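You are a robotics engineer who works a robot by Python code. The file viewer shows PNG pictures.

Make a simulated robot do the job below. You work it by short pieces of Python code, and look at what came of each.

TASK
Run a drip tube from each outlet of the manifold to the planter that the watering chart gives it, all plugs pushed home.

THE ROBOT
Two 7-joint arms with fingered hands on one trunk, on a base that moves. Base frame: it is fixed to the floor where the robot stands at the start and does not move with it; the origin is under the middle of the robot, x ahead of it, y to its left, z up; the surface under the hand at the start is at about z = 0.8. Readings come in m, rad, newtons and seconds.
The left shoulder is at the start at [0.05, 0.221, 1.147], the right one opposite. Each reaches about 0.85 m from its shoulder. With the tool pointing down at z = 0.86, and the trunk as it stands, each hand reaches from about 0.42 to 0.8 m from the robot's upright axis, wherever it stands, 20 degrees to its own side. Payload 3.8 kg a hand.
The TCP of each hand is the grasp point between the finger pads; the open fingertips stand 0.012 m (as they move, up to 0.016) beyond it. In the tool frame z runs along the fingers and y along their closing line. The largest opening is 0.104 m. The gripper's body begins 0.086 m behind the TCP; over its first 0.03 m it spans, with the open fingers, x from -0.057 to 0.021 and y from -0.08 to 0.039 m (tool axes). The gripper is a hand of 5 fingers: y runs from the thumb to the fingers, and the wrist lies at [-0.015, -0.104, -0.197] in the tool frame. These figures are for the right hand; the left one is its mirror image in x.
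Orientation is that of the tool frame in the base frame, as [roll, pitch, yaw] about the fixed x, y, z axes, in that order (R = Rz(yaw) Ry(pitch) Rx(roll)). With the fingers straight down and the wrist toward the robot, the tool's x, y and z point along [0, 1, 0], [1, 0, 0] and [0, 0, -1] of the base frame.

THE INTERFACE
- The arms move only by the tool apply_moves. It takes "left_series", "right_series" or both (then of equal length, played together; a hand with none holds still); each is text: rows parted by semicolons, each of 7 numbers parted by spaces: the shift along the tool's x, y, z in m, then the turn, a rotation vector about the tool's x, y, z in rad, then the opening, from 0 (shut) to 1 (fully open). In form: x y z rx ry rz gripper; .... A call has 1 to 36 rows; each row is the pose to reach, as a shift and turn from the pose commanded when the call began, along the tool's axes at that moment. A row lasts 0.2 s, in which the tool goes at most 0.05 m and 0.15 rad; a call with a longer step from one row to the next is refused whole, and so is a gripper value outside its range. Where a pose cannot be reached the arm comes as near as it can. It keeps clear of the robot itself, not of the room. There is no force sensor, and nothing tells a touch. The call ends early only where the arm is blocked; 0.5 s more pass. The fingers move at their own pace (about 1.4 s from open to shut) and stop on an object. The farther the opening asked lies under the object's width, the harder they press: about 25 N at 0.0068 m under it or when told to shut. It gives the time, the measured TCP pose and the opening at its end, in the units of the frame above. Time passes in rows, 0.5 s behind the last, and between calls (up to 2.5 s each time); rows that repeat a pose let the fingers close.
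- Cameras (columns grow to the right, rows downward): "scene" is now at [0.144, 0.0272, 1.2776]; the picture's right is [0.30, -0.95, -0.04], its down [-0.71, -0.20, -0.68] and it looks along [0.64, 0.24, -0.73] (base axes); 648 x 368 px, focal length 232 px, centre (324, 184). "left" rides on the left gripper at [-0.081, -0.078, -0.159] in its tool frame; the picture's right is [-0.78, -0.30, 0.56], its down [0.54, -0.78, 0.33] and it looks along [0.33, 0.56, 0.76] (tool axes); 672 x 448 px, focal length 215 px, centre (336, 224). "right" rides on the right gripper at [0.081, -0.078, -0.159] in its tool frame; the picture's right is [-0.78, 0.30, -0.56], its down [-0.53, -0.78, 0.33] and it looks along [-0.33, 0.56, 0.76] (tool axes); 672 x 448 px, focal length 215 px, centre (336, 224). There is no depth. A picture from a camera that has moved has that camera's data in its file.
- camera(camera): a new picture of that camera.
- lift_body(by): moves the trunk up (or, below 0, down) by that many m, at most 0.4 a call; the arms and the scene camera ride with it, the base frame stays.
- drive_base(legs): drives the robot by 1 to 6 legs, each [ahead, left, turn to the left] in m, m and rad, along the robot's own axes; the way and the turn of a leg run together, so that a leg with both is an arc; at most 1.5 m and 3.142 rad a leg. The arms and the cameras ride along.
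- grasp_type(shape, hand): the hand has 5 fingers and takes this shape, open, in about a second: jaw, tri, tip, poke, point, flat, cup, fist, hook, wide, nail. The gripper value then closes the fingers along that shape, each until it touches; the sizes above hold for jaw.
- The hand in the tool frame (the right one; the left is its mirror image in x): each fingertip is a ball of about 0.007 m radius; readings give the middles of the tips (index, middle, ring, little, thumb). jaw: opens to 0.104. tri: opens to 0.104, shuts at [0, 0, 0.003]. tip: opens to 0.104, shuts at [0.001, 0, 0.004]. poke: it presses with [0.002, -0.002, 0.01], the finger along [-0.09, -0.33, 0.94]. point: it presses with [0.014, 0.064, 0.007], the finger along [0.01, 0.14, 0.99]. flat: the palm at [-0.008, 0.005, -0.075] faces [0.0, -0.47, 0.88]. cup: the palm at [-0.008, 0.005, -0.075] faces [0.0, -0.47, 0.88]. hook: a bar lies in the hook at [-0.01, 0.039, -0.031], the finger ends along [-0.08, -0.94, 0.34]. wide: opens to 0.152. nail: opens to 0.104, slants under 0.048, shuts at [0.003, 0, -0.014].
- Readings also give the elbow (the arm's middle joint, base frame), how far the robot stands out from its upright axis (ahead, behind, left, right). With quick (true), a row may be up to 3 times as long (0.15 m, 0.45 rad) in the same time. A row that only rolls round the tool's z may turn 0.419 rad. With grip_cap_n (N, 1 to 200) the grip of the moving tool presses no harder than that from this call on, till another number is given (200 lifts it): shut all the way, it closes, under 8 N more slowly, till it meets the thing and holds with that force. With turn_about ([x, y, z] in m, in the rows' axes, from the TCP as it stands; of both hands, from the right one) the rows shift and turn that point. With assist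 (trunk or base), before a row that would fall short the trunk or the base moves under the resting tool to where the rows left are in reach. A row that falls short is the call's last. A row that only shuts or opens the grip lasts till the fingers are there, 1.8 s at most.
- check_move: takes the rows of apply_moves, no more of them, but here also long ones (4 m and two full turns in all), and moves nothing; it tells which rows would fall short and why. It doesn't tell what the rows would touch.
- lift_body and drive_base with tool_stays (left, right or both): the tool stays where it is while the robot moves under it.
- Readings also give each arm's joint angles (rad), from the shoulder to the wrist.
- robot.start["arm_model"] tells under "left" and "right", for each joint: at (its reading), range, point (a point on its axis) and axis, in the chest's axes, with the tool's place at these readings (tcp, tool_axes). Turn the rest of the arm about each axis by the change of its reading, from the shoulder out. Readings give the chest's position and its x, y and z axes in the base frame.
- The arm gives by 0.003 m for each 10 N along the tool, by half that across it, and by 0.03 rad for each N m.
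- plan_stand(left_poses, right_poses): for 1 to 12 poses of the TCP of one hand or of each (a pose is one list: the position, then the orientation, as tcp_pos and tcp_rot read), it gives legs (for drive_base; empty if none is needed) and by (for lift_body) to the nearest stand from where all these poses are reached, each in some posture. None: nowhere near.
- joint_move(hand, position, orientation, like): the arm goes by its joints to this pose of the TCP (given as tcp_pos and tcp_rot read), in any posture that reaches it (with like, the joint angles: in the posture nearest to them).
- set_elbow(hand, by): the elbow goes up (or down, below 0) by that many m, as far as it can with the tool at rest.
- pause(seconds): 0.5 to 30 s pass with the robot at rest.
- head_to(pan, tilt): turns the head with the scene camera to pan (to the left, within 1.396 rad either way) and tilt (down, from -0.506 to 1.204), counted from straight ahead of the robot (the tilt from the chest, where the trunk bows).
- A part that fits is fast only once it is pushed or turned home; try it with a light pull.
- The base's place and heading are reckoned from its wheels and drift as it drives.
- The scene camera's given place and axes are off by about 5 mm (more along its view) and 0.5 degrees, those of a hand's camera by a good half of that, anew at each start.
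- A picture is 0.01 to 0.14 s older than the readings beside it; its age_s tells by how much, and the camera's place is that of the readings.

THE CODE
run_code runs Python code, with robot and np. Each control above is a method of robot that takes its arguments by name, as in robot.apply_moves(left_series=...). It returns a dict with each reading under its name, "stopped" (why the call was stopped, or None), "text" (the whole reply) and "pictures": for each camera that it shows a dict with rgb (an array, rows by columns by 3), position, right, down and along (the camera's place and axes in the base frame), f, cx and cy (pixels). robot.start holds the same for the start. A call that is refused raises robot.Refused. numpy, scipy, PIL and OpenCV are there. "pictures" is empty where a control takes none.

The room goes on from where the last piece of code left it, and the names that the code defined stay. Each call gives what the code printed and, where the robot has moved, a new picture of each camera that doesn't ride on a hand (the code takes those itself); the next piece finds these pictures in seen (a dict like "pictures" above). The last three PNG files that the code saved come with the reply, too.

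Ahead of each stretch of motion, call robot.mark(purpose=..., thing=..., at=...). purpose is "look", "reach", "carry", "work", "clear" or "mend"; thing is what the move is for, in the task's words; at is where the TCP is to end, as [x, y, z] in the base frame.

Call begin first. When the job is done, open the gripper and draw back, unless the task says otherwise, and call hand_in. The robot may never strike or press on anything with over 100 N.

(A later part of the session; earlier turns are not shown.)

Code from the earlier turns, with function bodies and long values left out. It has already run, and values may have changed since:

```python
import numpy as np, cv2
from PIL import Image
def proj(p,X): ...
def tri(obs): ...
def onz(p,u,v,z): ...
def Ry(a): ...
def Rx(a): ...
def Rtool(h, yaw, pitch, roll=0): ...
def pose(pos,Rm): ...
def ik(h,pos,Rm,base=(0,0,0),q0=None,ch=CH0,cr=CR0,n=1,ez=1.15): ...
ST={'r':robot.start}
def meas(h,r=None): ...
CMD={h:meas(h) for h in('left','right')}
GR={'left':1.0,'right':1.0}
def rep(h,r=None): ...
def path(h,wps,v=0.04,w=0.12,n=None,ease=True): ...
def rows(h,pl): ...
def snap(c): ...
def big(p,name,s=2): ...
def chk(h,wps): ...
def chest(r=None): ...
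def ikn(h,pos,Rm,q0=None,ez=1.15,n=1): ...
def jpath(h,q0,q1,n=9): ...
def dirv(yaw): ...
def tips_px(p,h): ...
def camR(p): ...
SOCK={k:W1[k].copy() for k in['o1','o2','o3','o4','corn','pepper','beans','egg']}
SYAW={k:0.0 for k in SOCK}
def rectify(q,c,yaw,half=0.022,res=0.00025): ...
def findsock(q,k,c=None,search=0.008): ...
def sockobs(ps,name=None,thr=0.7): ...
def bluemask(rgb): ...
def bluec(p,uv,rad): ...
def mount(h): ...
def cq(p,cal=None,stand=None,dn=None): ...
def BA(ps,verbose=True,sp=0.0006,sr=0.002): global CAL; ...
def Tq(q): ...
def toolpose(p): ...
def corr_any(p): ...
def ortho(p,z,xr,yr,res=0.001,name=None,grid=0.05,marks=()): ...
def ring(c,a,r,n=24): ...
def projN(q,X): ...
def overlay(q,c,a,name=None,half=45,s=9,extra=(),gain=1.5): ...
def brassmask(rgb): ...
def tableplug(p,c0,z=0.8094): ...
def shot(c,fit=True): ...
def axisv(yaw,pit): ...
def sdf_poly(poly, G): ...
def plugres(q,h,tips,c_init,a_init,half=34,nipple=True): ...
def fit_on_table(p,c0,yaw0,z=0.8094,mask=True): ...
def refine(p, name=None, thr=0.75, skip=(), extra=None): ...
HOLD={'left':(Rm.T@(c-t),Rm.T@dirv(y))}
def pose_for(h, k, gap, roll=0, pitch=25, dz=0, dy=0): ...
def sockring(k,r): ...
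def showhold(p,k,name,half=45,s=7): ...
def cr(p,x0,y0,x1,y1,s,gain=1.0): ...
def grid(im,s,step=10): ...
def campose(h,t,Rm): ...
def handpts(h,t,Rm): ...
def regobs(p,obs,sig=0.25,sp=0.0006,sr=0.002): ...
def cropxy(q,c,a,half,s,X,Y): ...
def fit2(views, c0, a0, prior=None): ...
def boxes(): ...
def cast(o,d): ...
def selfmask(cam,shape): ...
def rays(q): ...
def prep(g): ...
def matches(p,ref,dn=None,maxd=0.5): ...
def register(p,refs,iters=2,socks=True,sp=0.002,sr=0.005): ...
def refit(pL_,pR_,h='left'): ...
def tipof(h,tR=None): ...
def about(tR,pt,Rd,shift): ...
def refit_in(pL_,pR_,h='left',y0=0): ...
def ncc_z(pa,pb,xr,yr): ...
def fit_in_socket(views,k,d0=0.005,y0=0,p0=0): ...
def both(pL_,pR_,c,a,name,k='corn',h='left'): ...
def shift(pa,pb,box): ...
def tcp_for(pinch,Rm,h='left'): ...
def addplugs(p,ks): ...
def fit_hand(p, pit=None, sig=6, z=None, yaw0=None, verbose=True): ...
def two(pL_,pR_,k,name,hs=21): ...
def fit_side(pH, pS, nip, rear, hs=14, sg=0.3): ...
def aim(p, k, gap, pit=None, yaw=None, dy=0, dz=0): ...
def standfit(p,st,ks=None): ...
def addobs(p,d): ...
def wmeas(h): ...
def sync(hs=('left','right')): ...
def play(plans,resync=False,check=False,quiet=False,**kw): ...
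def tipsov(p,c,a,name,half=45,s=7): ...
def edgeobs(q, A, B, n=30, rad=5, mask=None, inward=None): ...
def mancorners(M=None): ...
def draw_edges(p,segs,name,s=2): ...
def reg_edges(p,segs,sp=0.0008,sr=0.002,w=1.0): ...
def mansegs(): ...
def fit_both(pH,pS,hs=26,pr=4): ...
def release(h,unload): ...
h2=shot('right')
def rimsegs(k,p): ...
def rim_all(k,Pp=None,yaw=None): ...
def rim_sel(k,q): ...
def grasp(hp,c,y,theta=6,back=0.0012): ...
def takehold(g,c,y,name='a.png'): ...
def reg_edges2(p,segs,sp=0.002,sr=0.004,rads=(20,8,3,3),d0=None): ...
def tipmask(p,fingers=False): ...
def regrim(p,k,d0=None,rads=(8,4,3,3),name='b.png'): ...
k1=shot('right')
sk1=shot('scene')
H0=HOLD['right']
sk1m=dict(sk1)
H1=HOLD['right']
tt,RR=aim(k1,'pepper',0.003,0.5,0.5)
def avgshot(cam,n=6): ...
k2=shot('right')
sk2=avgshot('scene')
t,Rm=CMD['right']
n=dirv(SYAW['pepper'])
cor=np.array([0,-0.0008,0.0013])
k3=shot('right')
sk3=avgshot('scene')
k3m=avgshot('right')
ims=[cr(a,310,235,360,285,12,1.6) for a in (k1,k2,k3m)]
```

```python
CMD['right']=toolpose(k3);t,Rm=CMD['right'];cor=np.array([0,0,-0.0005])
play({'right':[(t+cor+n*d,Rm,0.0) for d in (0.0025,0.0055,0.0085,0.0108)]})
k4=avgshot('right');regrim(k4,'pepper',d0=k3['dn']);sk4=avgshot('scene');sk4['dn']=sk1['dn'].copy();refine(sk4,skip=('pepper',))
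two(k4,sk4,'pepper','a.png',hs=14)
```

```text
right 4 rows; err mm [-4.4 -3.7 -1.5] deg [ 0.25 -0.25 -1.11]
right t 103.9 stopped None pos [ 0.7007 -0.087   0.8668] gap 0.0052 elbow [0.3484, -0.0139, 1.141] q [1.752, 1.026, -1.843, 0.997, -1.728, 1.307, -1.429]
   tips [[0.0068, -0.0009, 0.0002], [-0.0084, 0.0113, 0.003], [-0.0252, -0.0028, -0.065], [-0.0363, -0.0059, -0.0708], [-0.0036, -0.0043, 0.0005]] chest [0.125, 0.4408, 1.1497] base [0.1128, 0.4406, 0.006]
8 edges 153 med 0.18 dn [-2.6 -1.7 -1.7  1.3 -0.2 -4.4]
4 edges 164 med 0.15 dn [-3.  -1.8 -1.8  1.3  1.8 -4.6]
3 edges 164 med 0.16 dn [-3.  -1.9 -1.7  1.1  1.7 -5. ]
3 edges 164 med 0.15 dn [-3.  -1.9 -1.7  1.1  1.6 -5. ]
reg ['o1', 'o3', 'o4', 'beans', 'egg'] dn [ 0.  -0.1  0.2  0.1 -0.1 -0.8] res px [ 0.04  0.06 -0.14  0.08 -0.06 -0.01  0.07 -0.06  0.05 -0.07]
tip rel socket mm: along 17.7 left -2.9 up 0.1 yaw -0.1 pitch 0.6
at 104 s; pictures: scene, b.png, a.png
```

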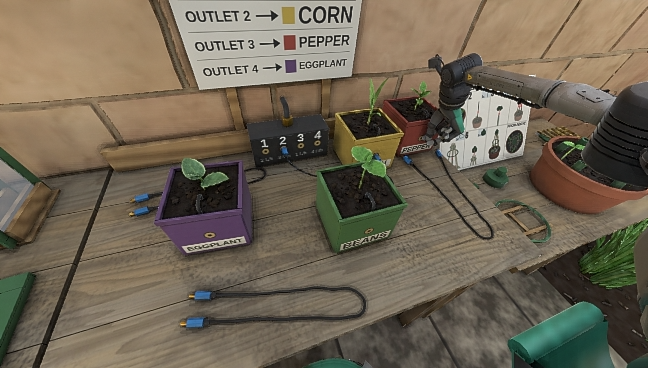

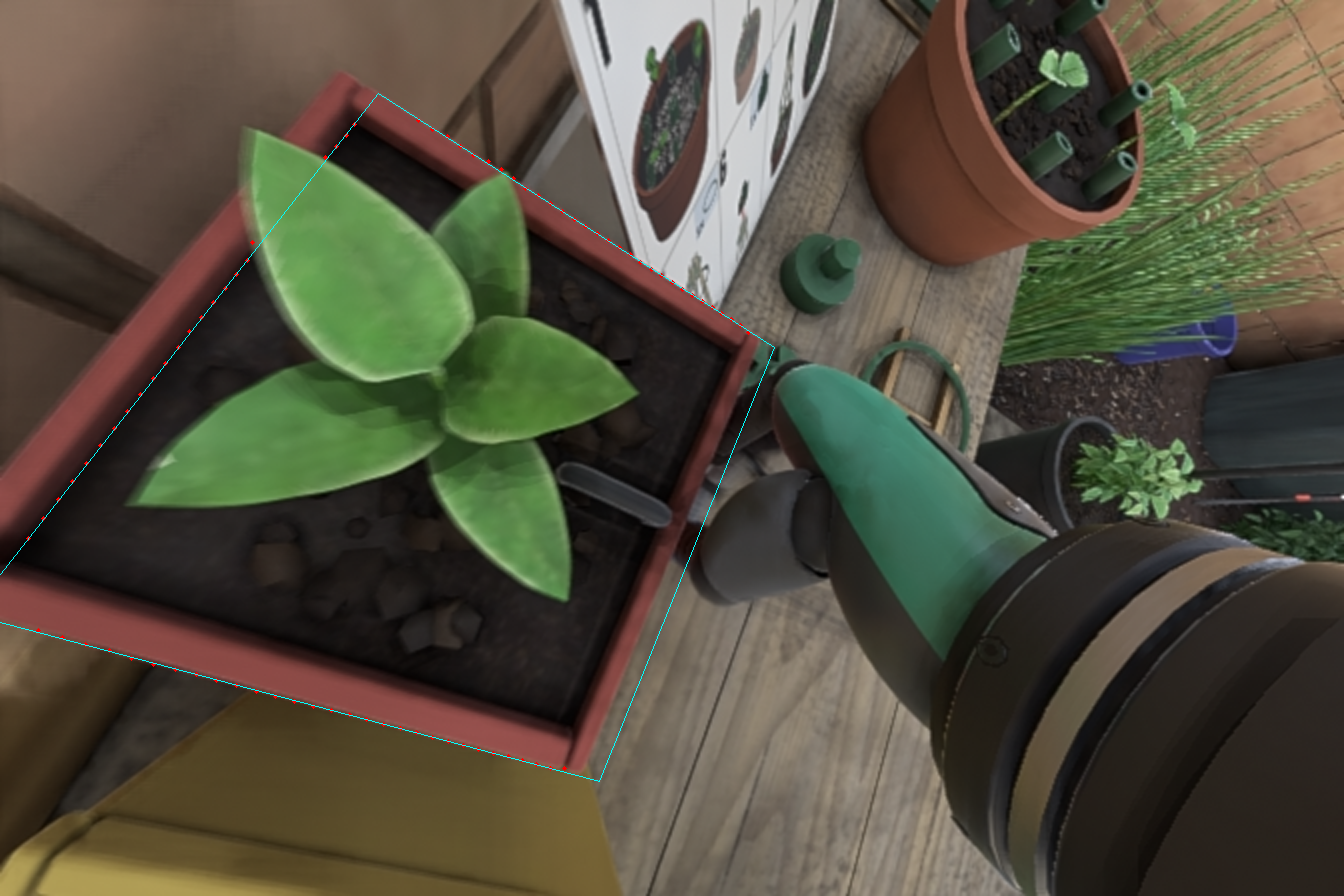

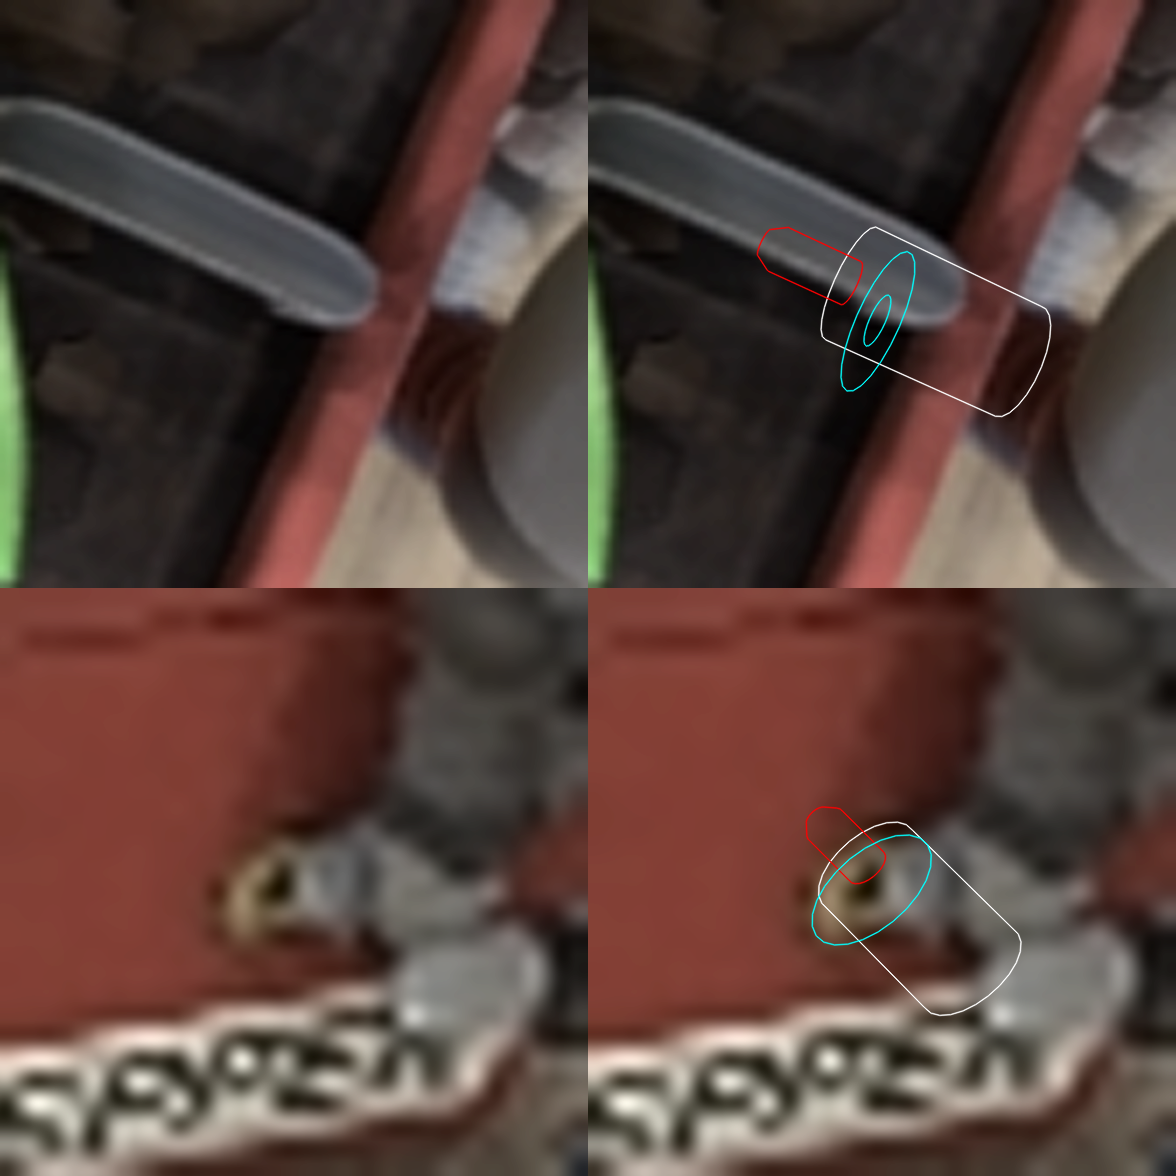

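```python
k5=avgshot('right');sk5=avgshot('scene');sk5['dn']=sk1['dn'].copy();refine(sk5,skip=('pepper',))
Image.fromarray(np.hstack([cr(a,385,110,465,190,9,1.4) for a in (sk3,sk5)])).save('a.png')
big(k5,'b.png')
print(k5['st']['right_fingertips'],k5['st']['right_finger_gap'],k5['st']['right_tcp_pos'],k5['st']['t'])
```

```text
reg ['o1', 'o3', 'o4', 'beans', 'egg'] dn [ 0.  -0.1  0.1  0.1 -0.1 -0.7] res px [ 0.04  0.05 -0.15  0.07 -0.07 -0.02  0.05 -0.02  0.07 -0.07]
[[0.0068, -0.0009, 0.0002], [-0.0084, 0.0113, 0.003], [-0.0252, -0.0028, -0.065], [-0.0363, -0.0059, -0.0708], [-0.0036, -0.0043, 0.0005]] 0.0052 [0.7007, -0.087, 0.8668] 103.9
at 104 s; pictures: a.png, b.png
```

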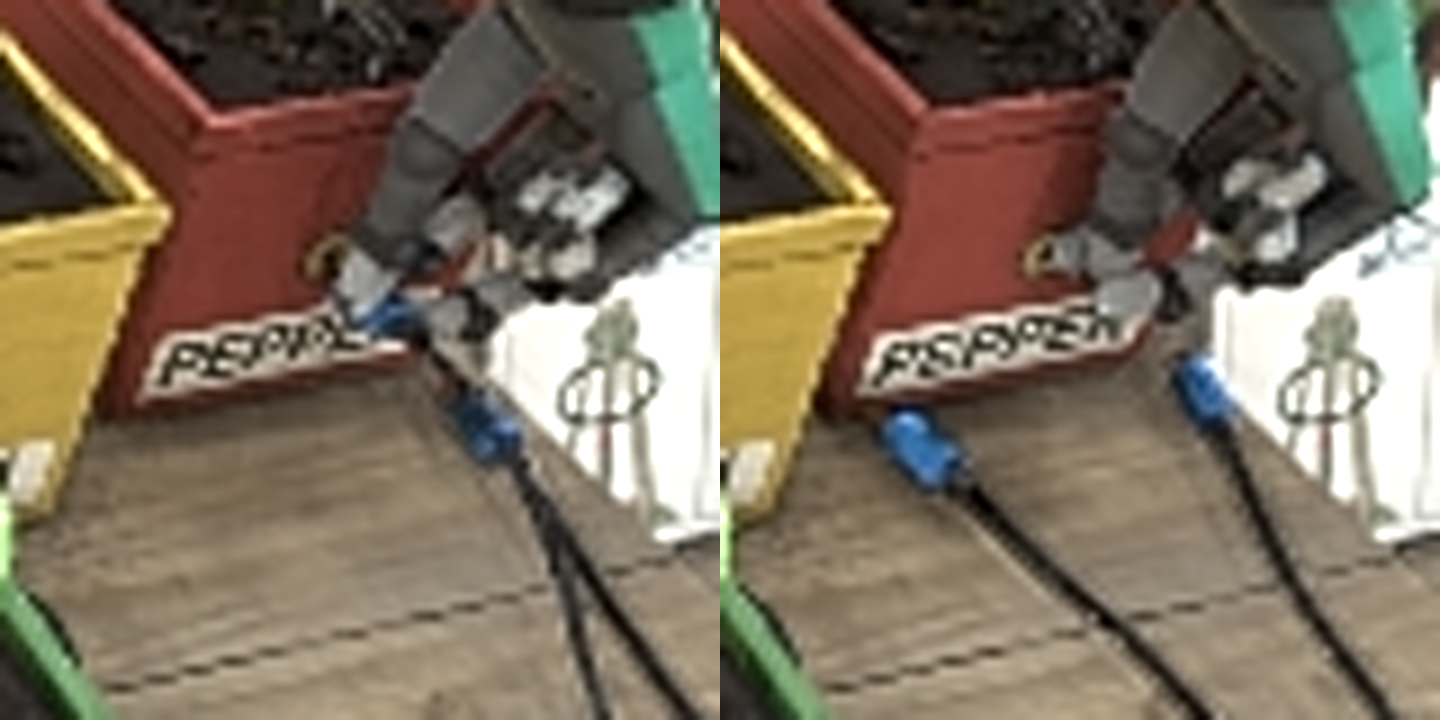

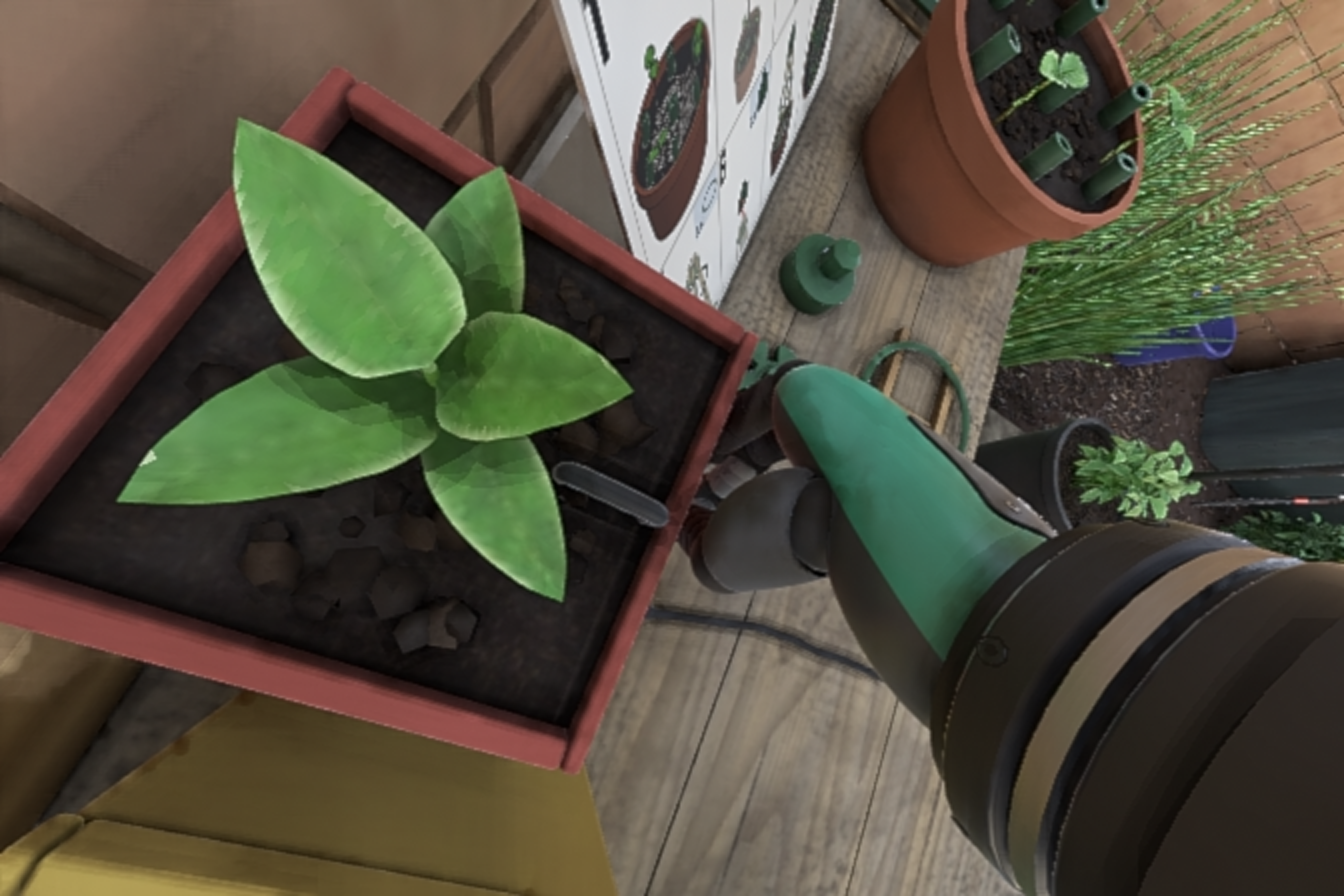

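```python
q=cq(sk5)
for u,v in [(385+(918-720)/9,110+448/9),(385+(1205-720)/9,110+392/9)]:
    b=bluec(sk5,np.array([u,v]),6);print(b,onz(q,*b,0.8085).round(4))
print([onz(q,385+(u-720)/9,110+v/9,0.804).round(4) for u,v in [(975,495),(1050,575),(1200,712),(1225,440),(1280,570),(1385,712)]])
print(ST['r']['right_fingertips'],CMD['right'],wmeas('right'))
big(sk5,'a.png')
```

```text
[407.33894369 159.60900843] [ 0.6859 -0.0402  0.8085]
[438.69006171 153.77404221] [ 0.6836 -0.1581  0.8085]
[array([ 0.6629, -0.0488,  0.804 ]), array([ 0.6221, -0.0507,  0.804 ]), array([ 0.5565, -0.0606,  0.804 ]), array([ 0.6639, -0.1546,  0.804 ]), array([ 0.6028, -0.1291,  0.804 ]), array([ 0.5399, -0.1188,  0.804 ])]
[[0.0068, -0.0009, 0.0002], [-0.0084, 0.0113, 0.003], [-0.0252, -0.0028, -0.065], [-0.0363, -0.0059, -0.0708], [-0.0036, -0.0043, 0.0005]] (array([ 0.70231693, -0.08850193,  0.86827535]), array([[ 0.99224967, -0.03574683,  0.11900735],
       [-0.0739993 , -0.93937136,  0.33482168],
       [ 0.09982328, -0.34103317, -0.93473616]])) (array([ 0.69789952, -0.09217186,  0.8668    ]), array([[ 0.99017439, -0.05245329,  0.12962764],
       [-0.0936889 , -0.93701345,  0.33649396],
       [ 0.10381262, -0.34533238, -0.93272101]]))
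at 104 s; pictures: a.png
```

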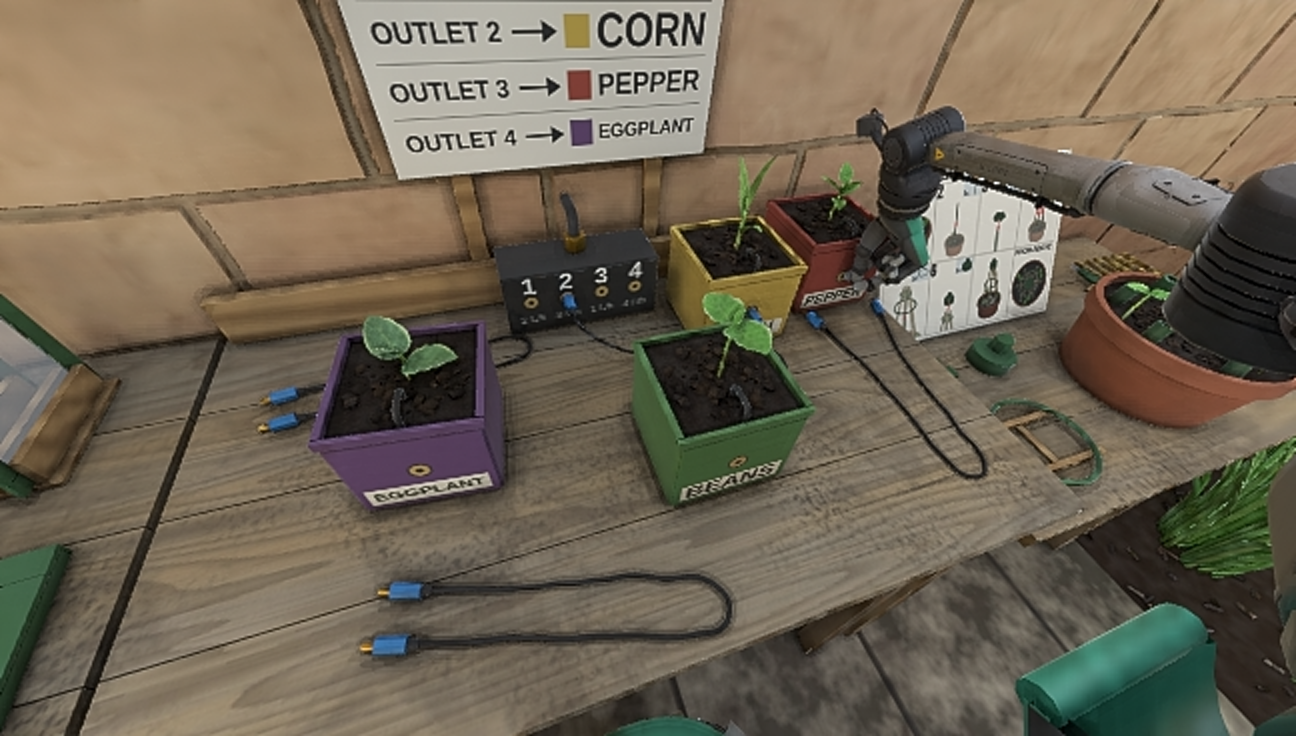

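```python
t,Rm=CMD['right'];Rg=Rtool('right',10,6)
hov=np.array([0.640,-0.056,0.842])
robot.mark(purpose='mend',thing='fallen plug of the pepper tube',at=hov.round(3).tolist())
pR=path('right',[(t+[-0.022,0,0],Rm,0.15),(hov,Rg,0.3)],v=0.025,w=0.1)
play({'right':pR},check=True)
h4=avgshot('right',3);sk6=avgshot('scene');sk6['dn']=sk1['dn'].copy();refine(sk6,skip=('pepper',))
big(h4,'a.png');S_,c_=rim_all('pepper');h4['dn']=h2['dn'].copy();draw_edges(h4,S_[:4]+rim_all('corn')[0][:4],'b.png')
o=findsock(cq(sk6),'pepper');print(o,proj(cq(sk6),SOCK['pepper']))
```

```text
right 7 rows; err mm [-1.8 -1.8 -2. ] deg [ 0.35 -0.13 -0.65]
right t 106.1 stopped None pos [ 0.641  -0.0526  0.84  ] gap 0.0308 elbow [0.2924, -0.0449, 1.1458] q [1.806, 1.236, -1.997, 1.625, -2.222, 1.351, -1.119]
   tips [[0.0086, 0.0235, 0.0039], [-0.0085, 0.0228, 0.0045], [-0.0254, -0.0073, -0.0554], [-0.037, -0.0077, -0.0616], [0.0006, -0.0225, 0.0031]] chest [0.1242, 0.4422, 1.1504] base [0.1126, 0.4406, 0.006]
reg ['o1', 'o3', 'o4', 'beans', 'egg'] dn [ 0.  -0.   0.2  0.2 -0.2 -1. ] res px [ 0.    0.06 -0.09  0.   -0.09 -0.    0.01 -0.02  0.13 -0.03]
(array([421.25380727, 138.67181412]), 0.8384199142456055, array([[[109,  54,  46],
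        [109,  54,  46],
        [109,  54,  46],
        ...,
        [ 44,  41,  34],
        [ 44,  41,  34],
        [ 44,  40,  34]],

       [[109,  54,  46],
        [109,  54,  46],
        [109,  54,  46],
        ...,
        [ 44,  41,  34],
        [ 44,  41,  34],
        [ 44,  41,  34]],

       [[109,  54,  46],
        [109,  54,  46],
        [109,  54,  46],
        ...,
        [ 44,  41,  34],
        [ 44,  41,  34],
        [ 44,  41,  34]],

       ...,

       [[104,  74,  65],
        [104,  74,  65],
        [100,  70,  61],
        ...,
        [ 53,  49,  41],
        [ 53,  49,  41],
        [ 53,  49,  41]],

       [[112,  84,  75],
        [113,  84,  75],
        [108,  79,  70],
        ...,
        [ 53,  49,  41],
        [ 53,  49,  41],
        [ 53,  49,  41]],

       [[121,  94,  85],
        [122,  94,  85],
        [117,  89,  80],
        ...,
        [ 53,  49,  41],
        [ 53,  49,  41],
        [ 53,  49,  41]]], shape=(177, 177, 3), dtype=uint8), array([ 0.71011704, -0.08414554,  0.86485   ])) [421.57996058 138.91963091]
at 106 s; pictures: scene, a.png, b.png
```

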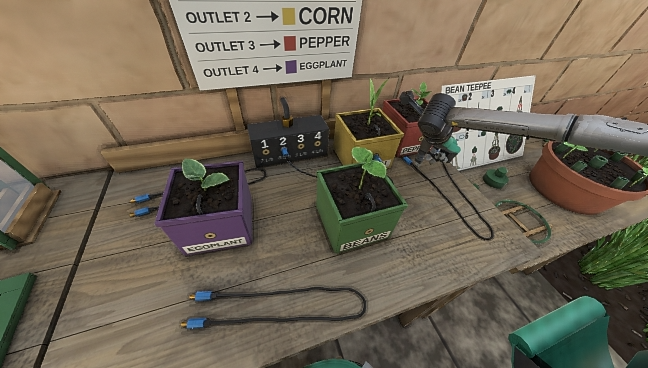

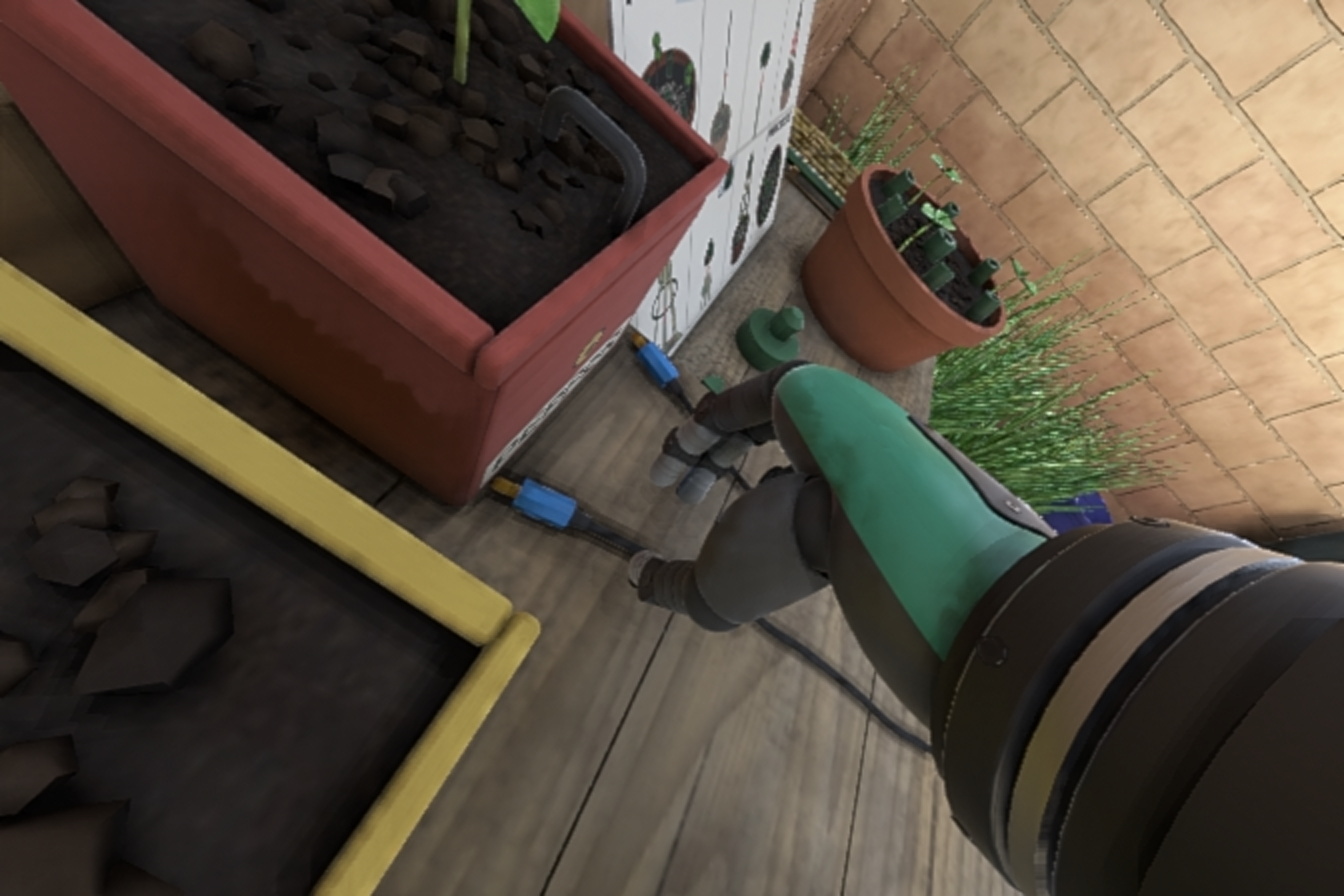

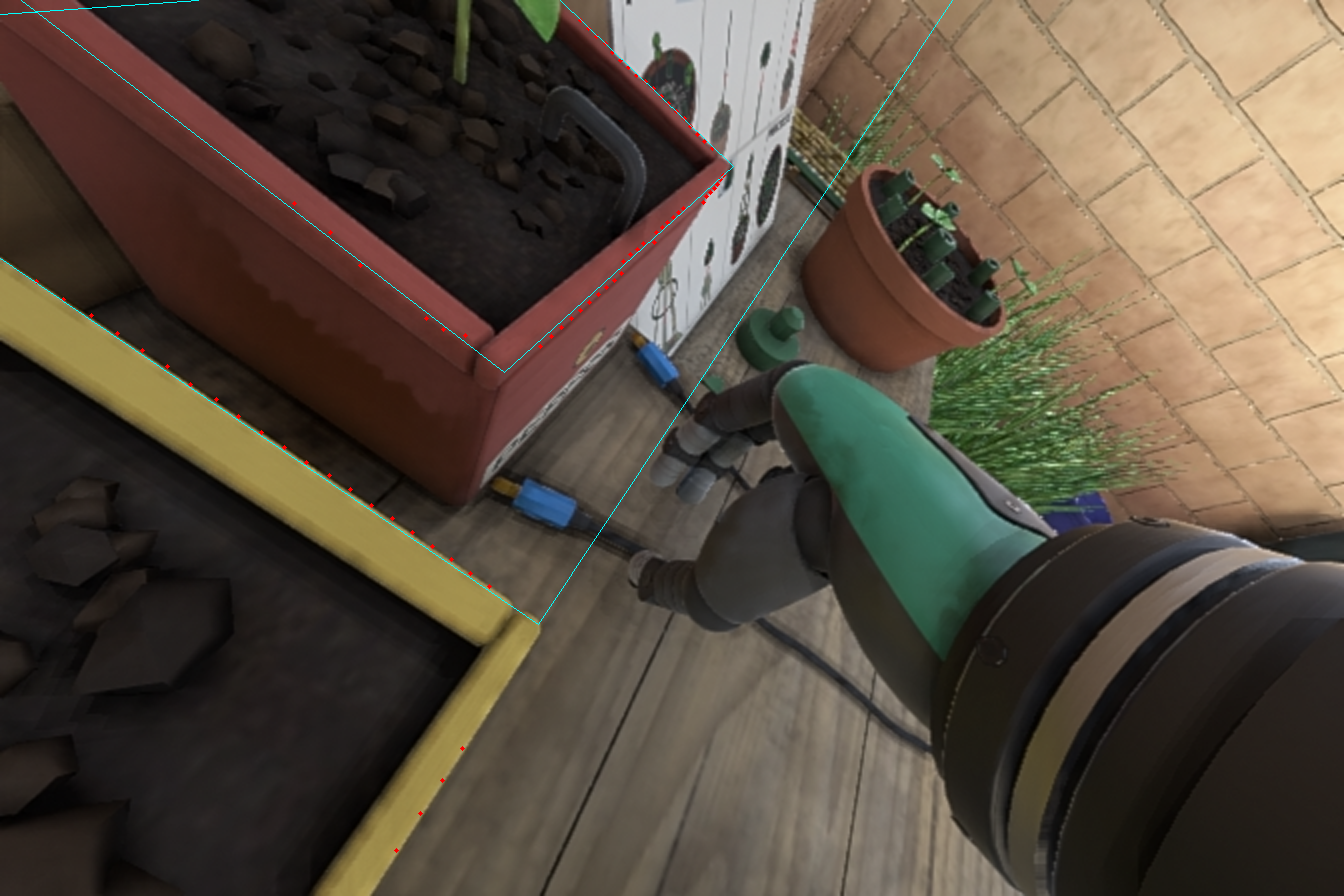

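```python
Sc,_=rim_all('corn');Sp,_=rim_all('pepper')
print(rim_sel('corn',cq(h4)),rim_sel('pepper',cq(h4)))
reg_edges2(h4,[Sc[0],Sc[3],Sp[0]],rads=(5,3,3),d0=h2['dn'].copy(),sp=0.001,sr=0.002)
c,y,d=tableplug(h4,np.array([0.686,-0.04,0.8085]),z=0.8085);c,y,cost=fit_on_table(h4,c,y,z=0.8082);print(c,y,cost)
c2,y2,d=tableplug(h4,np.array([0.684,-0.158,0.8085]),z=0.8085);print(c2,y2)
print(toolpose(h4)[0],CMD['right'][0])
print([onz(cq(h4),u/2,v/2,z).round(4) for u,v,z in[(575,520,0.808),(615,540,0.807),(635,550,0.806),(770,630,0.8035),(925,748,0.8035)]])
tipsov(h4,c,dirv(y),'a.png');
```

```text
[0, 1, 2, 3] [0, 1]
5 edges 87 med 0.45 dn [-0.8 -0.  -2.2 -0.2  0.1  1.3]
3 edges 89 med 0.43 dn [-1.  -0.2 -2.2 -0.2  0.1  1.5]
3 edges 94 med 0.42 dn [-1.2 -0.3 -2.2 -0.1  0.2  1.5]
[ 0.68680658 -0.03923853  0.8082    ] 13.298028689079588 11.214171516543214
[ 0.68525718 -0.15634935  0.8085    ] -15.320271446310294
[ 0.6404597  -0.05258538  0.84298557] [ 0.64  -0.056  0.842]
[array([ 0.6708, -0.0415,  0.808 ]), array([ 0.6485, -0.0458,  0.807 ]), array([ 0.6367, -0.0482,  0.806 ]), array([ 0.5445, -0.0586,  0.8035]), array([ 0.4148, -0.0574,  0.8035])]
crop origin [219 203]
at 106 s; pictures: a.png
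```

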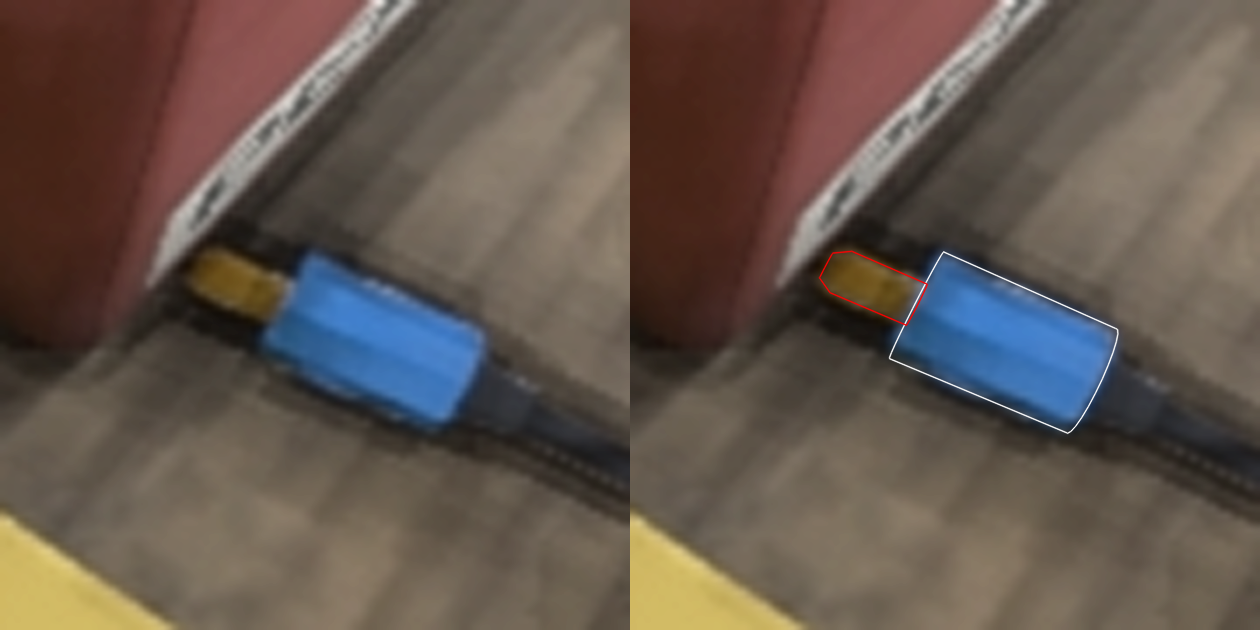

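```python
CMD['right']=toolpose(h4);Rg=Rtool('right',12,6)
pin=c-0.028*dirv(12.5);pin[2]=0.812
end=np.array([0.601,-0.070,0.8135]);Re=Rtool('right',0,6)
robot.mark(purpose='mend',thing='pepper tube, drawn back from the planter',at=end.round(3).tolist())
pR=path('right',[(pin+[-0.004,0,0.014],Rg,0.25),(pin,Rg,0.25)],v=0.011)
pR+=[(pin,Rg,0.0)]
CM=CMD['right'];G0=GR['right'];CMD['right']=(pin,Rg);GR['right']=0.0
pR+=path('right',[(pin+[-0.02,-0.006,0.003],Rg),(end,Re)],v=0.018);CMD['right']=CM;GR['right']=G0
play({'right':pR},check=True)
h5=avgshot('right',3);big(h5,'a.png')
```

```text
right 13 rows; err mm [-2.9 -4.5 -1.5] deg [-0.32  0.04  0.  ]
right t 109.6 stopped None pos [ 0.6009 -0.0693  0.812 ] gap 0.0001 elbow [0.2775, -0.052, 1.1349] q [1.737, 1.288, -1.997, 1.663, -2.248, 1.398, -0.956]
   tips [[0.0081, 0.0002, 0.0035], [-0.0077, 0.0004, 0.0027], [-0.0238, -0.0075, -0.0582], [-0.0358, -0.0079, -0.064], [0.0013, -0.0025, 0.0023]] chest [0.1238, 0.4426, 1.1504] base [0.1126, 0.4407, 0.006]
at 110 s; pictures: scene, a.png
```

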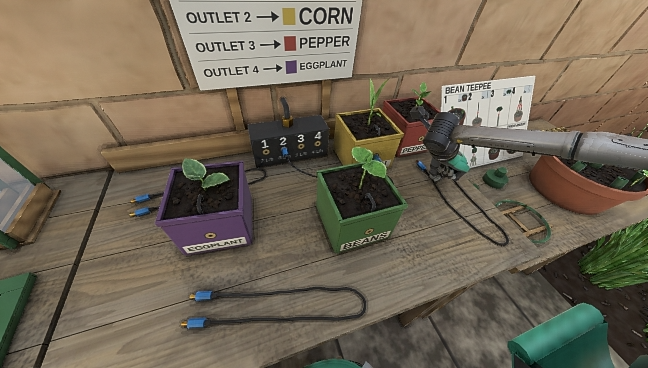

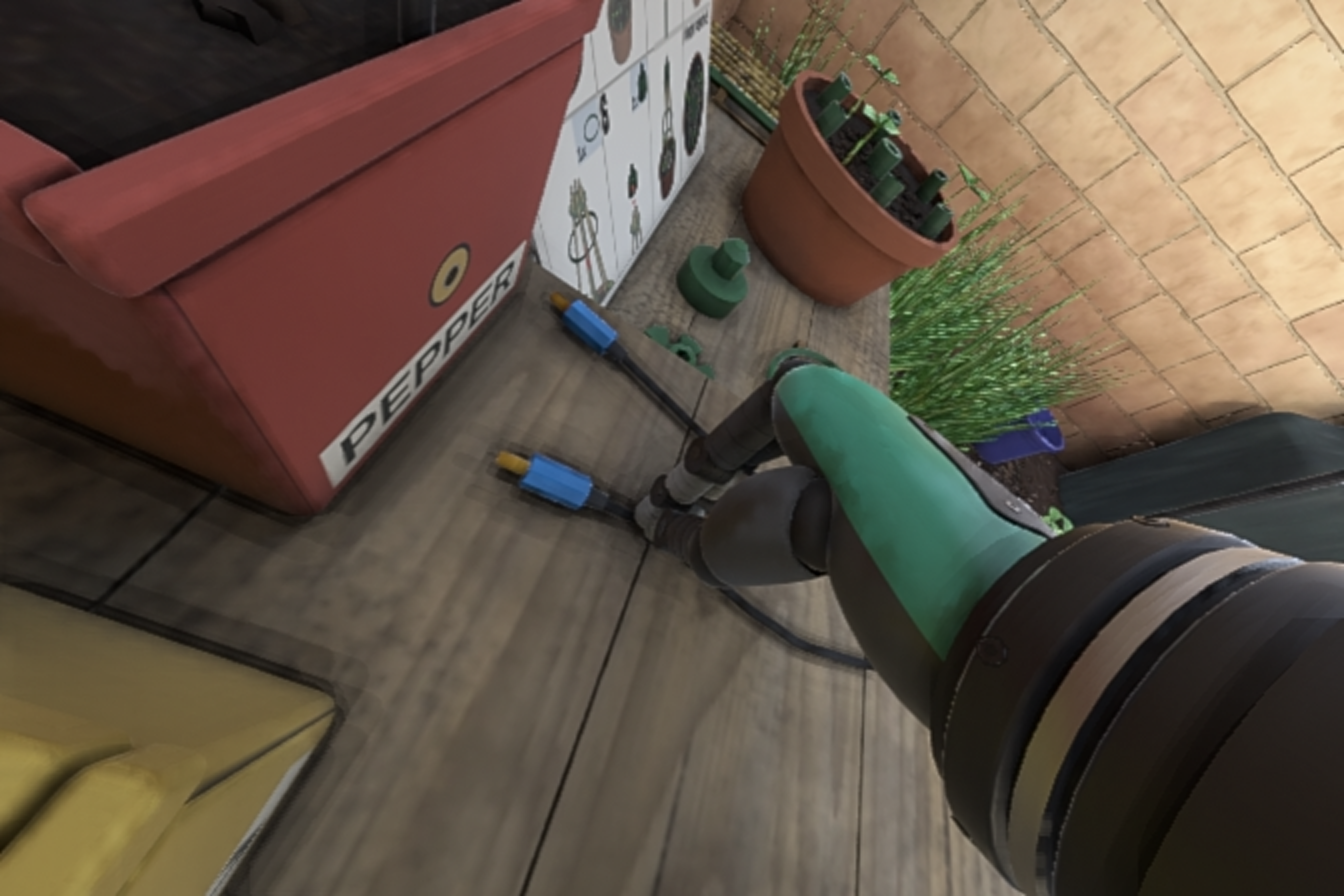

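```python
h5['dn']=h4['dn'].copy()
register(h5,[h4],socks=False)
print(toolpose(h5)[0],CMD['right'][0],wmeas('right')[0])
q=cq(h5)
c,y,d=tableplug(h5,onz(q,556/2,482/2,0.8085),z=0.8085);c,y,cost=fit_on_table(h5,c,y,z=0.8082);print(c,y,cost)
c2,y2,d=tableplug(h5,onz(q,590/2,326/2,0.8085),z=0.8085);print(c2,y2)
o=findsock(q,'pepper');print(o[0],o[1],o[3],proj(q,SOCK['pepper']))
o4_=findsock(cq(h4),'pepper');print(o4_[0],o4_[1],o4_[3],proj(cq(h4),SOCK['pepper']))
print(tri([(q,*o[0]),(cq(sk6),421.2538,138.6718)]))
draw_edges(h5,Sp[:4],'b.png')
Image.fromarray(cr(h5,195,107,255,167,12,1.3)).save('a.png')
```

```text
register [47] med px 0.81 dn [-1.7  0.  -3.2 -3.7  3.5  0.2]
[ 0.60094003 -0.07134693  0.81401704] [ 0.601  -0.07    0.8135] [ 0.59808782 -0.07453796  0.812     ]
[ 0.65102928 -0.06616517  0.8082    ] 4.992861270677958 14.196362834881938
[ 0.67357335 -0.15011416  0.8085    ] -11.034739697392252
[225.46421613 137.91526286] 0.917391836643219 [ 0.71007612 -0.07914571  0.8711    ] [230.80798963 140.3483276 ]
Traceback (most recent call last):
  File "code105", line 9, in <module>
    o4_=findsock(cq(h4),'pepper');print(o4_[0],o4_[1],o4_[3],proj(cq(h4),SOCK['pepper']))
                                        ~~~^^^
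TypeError: 'NoneType' object is not subscriptable
at 110 s; pictures: none, as the robot has not moved
```

```python
print(tri([(q,*o[0]),(cq(sk6),421.2538,138.6718)]))
h5b=dict(h5);h5b['dn']=h2['dn'].copy()
print(proj(cq(h5b),SOCK['pepper']),tri([(cq(h5b),*o[0]),(cq(sk6),421.2538,138.6718)]))
im=cv2.resize(h5['rgb'],None,fx=2,fy=2,interpolation=cv2.INTER_CUBIC).copy()
for qq,col in((q,(0,255,255)),(cq(h5b),(255,255,0))):
    for A,B in Sp[:8]:
        X=A+(B-A)*np.linspace(0,1,20)[:,None];X=X[(X-qq['position'])@qq['along']>0.02]
        if len(X)>1:cv2.polylines(im,[(projN(qq,X)*2).astype('i4')],False,col,1)
    cv2.polylines(im,[(projN(qq,sockring('pepper',0.0096))*2).astype('i4')],True,col,1)
Image.fromarray(im).save('b.png')
Image.fromarray(cr(h5,195,107,255,167,12,1.3)).save('a.png')
```

```text
(array([ 0.71406962, -0.08782178,  0.86123702]), [array([ 0.7, -0.4]), array([-0.2,  0. ])])
[227.93345461 139.88162248] (array([ 0.71217072, -0.08654368,  0.86299108]), [array([-0.2,  0.1]), array([ 0., -0.])])
at 110 s; pictures: b.png, a.png
```

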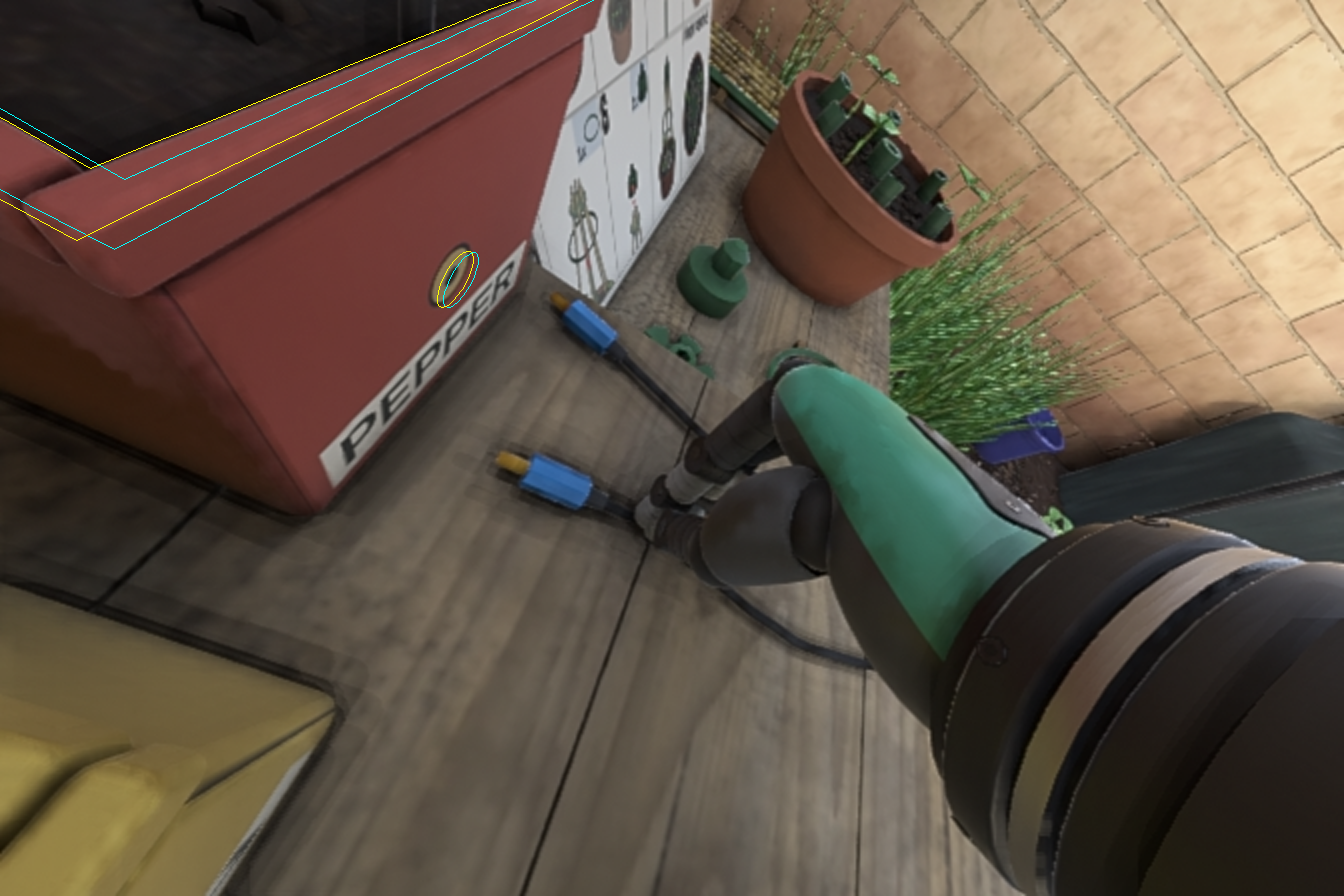

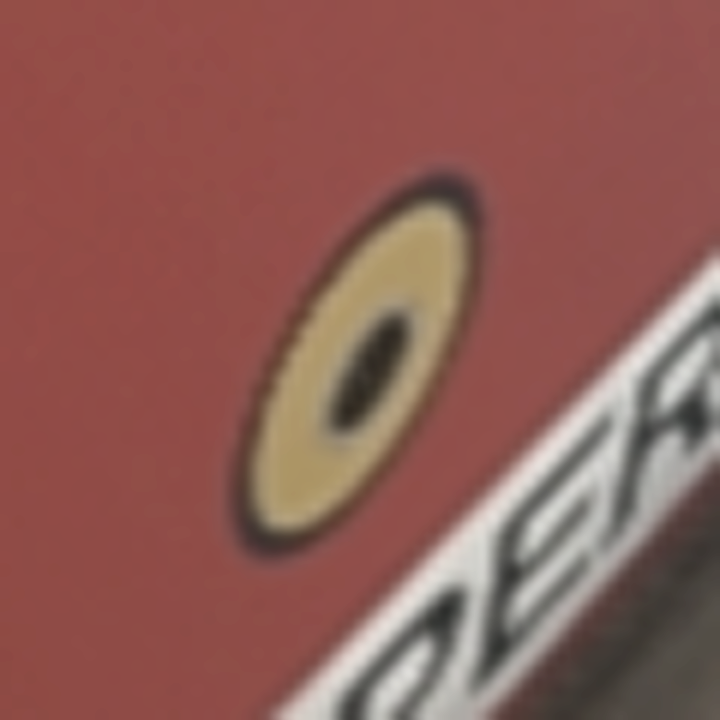

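```python
q=cq(h5b)
print('cam',q['position'])
print('ring',onz(q,*o[0],0.8636),'hole',onz(q,195+370/12,107+370/12,0.8636))
print('foot',[onz(q,u/2,v/2,0.801).round(4) for u,v in[(330,508),(430,392),(525,283),(290,517),(100,430),(5,392)]])
print('rim inner',[onz(q,u/2,v/2,0.9251).round(4) for u,v in[(85,171),(300,85),(500,8),(5,122),(45,148)]])
Image.fromarray(np.hstack([cr(h5,0,50,120,170,6,1.5),cr(h5,130,110,280,270,4,1.5)[:640].repeat(1,0) if False else np.pad(cr(h5,130,110,280,270,4,1.5),((0,80),(0,0),(0,0)))])).save('a.png')
```

```text
cam [0.66271249 0.00821612 0.9787649 ]
ring [ 0.71188102 -0.08617685  0.8636    ] hole [ 0.71177296 -0.08638642  0.8636    ]
foot [array([ 0.7119, -0.0234,  0.801 ]), array([ 0.7122, -0.0793,  0.801 ]), array([ 0.7122, -0.1596,  0.801 ]), array([ 0.7192, -0.016 ,  0.801 ]), array([ 0.7731, -0.0171,  0.801 ]), array([ 0.7952, -0.0162,  0.801 ])]
rim inner [array([ 0.7171, -0.0215,  0.9251]), array([ 0.7174, -0.0509,  0.9251]), array([ 0.7175, -0.1062,  0.9251]), array([ 0.7244, -0.0218,  0.9251]), array([ 0.7207, -0.0215,  0.9251])]
at 110 s; pictures: a.png
```

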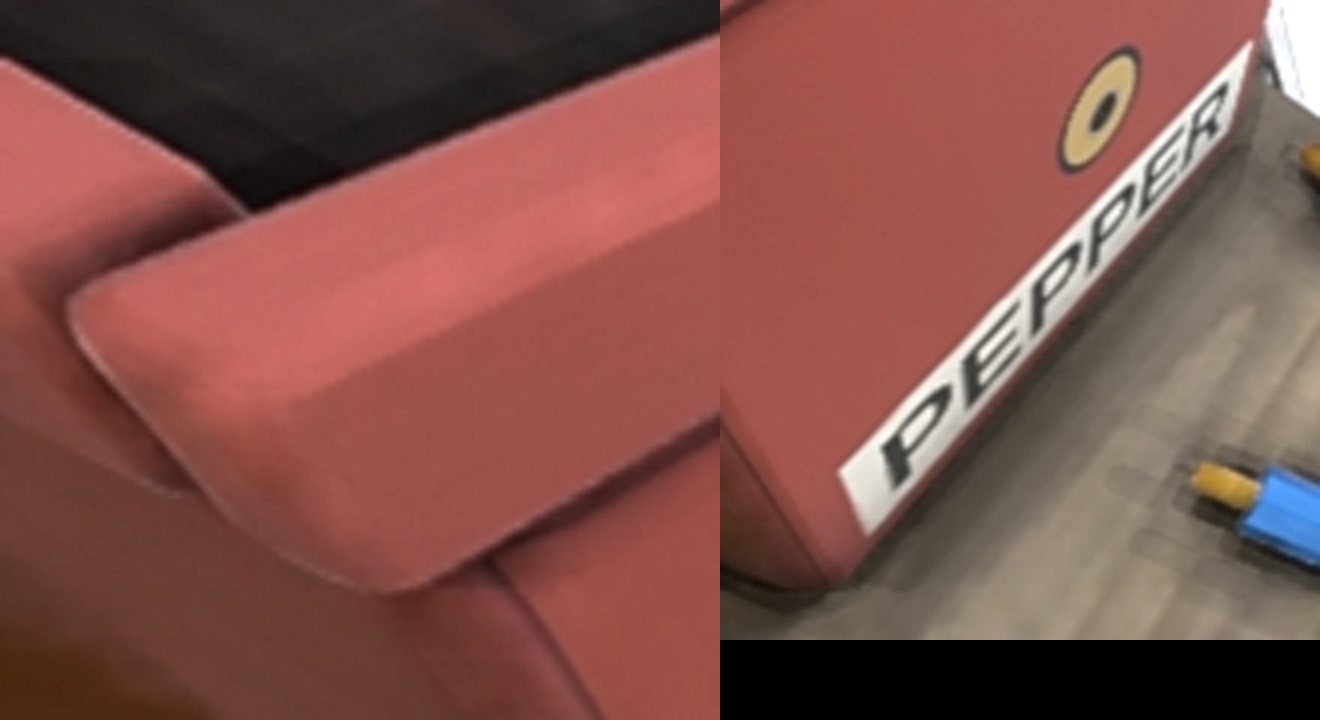

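```python
PLp=np.array([-0.0006,0.1375,0.07173,0.92515,0.0054,0.0642]);SOCK['pepper']=np.array([0.7120,-0.0862,0.8636]);SYAW['pepper']=0.2
h5=h5b;q=cq(h5)
c,y,cost=fit_on_table(h5,c,y,z=0.8082);print(c,y,cost,toolpose(h5)[0])
CMD['right']=toolpose(h5);t,Rm=CMD['right']
Rg=Rtool('right',y,6);pin=c-0.0045*dirv(y);pin[2]=0.8135
robot.mark(purpose='reach',thing='plug of the pepper tube',at=pin.round(3).tolist())
pR=[(t+[0,0,0.001],Rm,0.27)];CMD['right']=(pR[0][0],Rm);GR['right']=0.27
pR+=path('right',[((t+pin)/2+[0,0,0.004],Rg),(pin,Rg)],v=0.013);CMD['right']=(t,Rm)
play({'right':pR},check=True)
h6=avgshot('right',3);h6['dn']=h2['dn'].copy();big(h6,'a.png');draw_edges(h6,rim_all('pepper')[0]+rim_all('corn')[0][:1],'b.png')
```

```text
[ 0.65007217 -0.0676914   0.8082    ] 5.309535655520851 14.66129527883037 [ 0.5999522  -0.07357856  0.81300477]
right 7 rows; err mm [-4.2 -0.7 -1.4] deg [ 0.09 -0.01 -0.28]
right t 111.5 stopped None pos [ 0.6442 -0.0636  0.8121] gap 0.0273 elbow [0.3065, -0.0354, 1.137] q [1.73, 1.168, -2.0, 1.506, -2.206, 1.312, -1.054]
   tips [[0.0082, 0.0213, 0.0035], [-0.0086, 0.0197, 0.0031], [-0.0255, -0.0066, -0.0559], [-0.0362, -0.0071, -0.0623], [-0.0006, -0.0227, 0.0025]] chest [0.1234, 0.4416, 1.1526] base [0.1126, 0.4406, 0.006]
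at 112 s; pictures: scene, a.png, b.png
```

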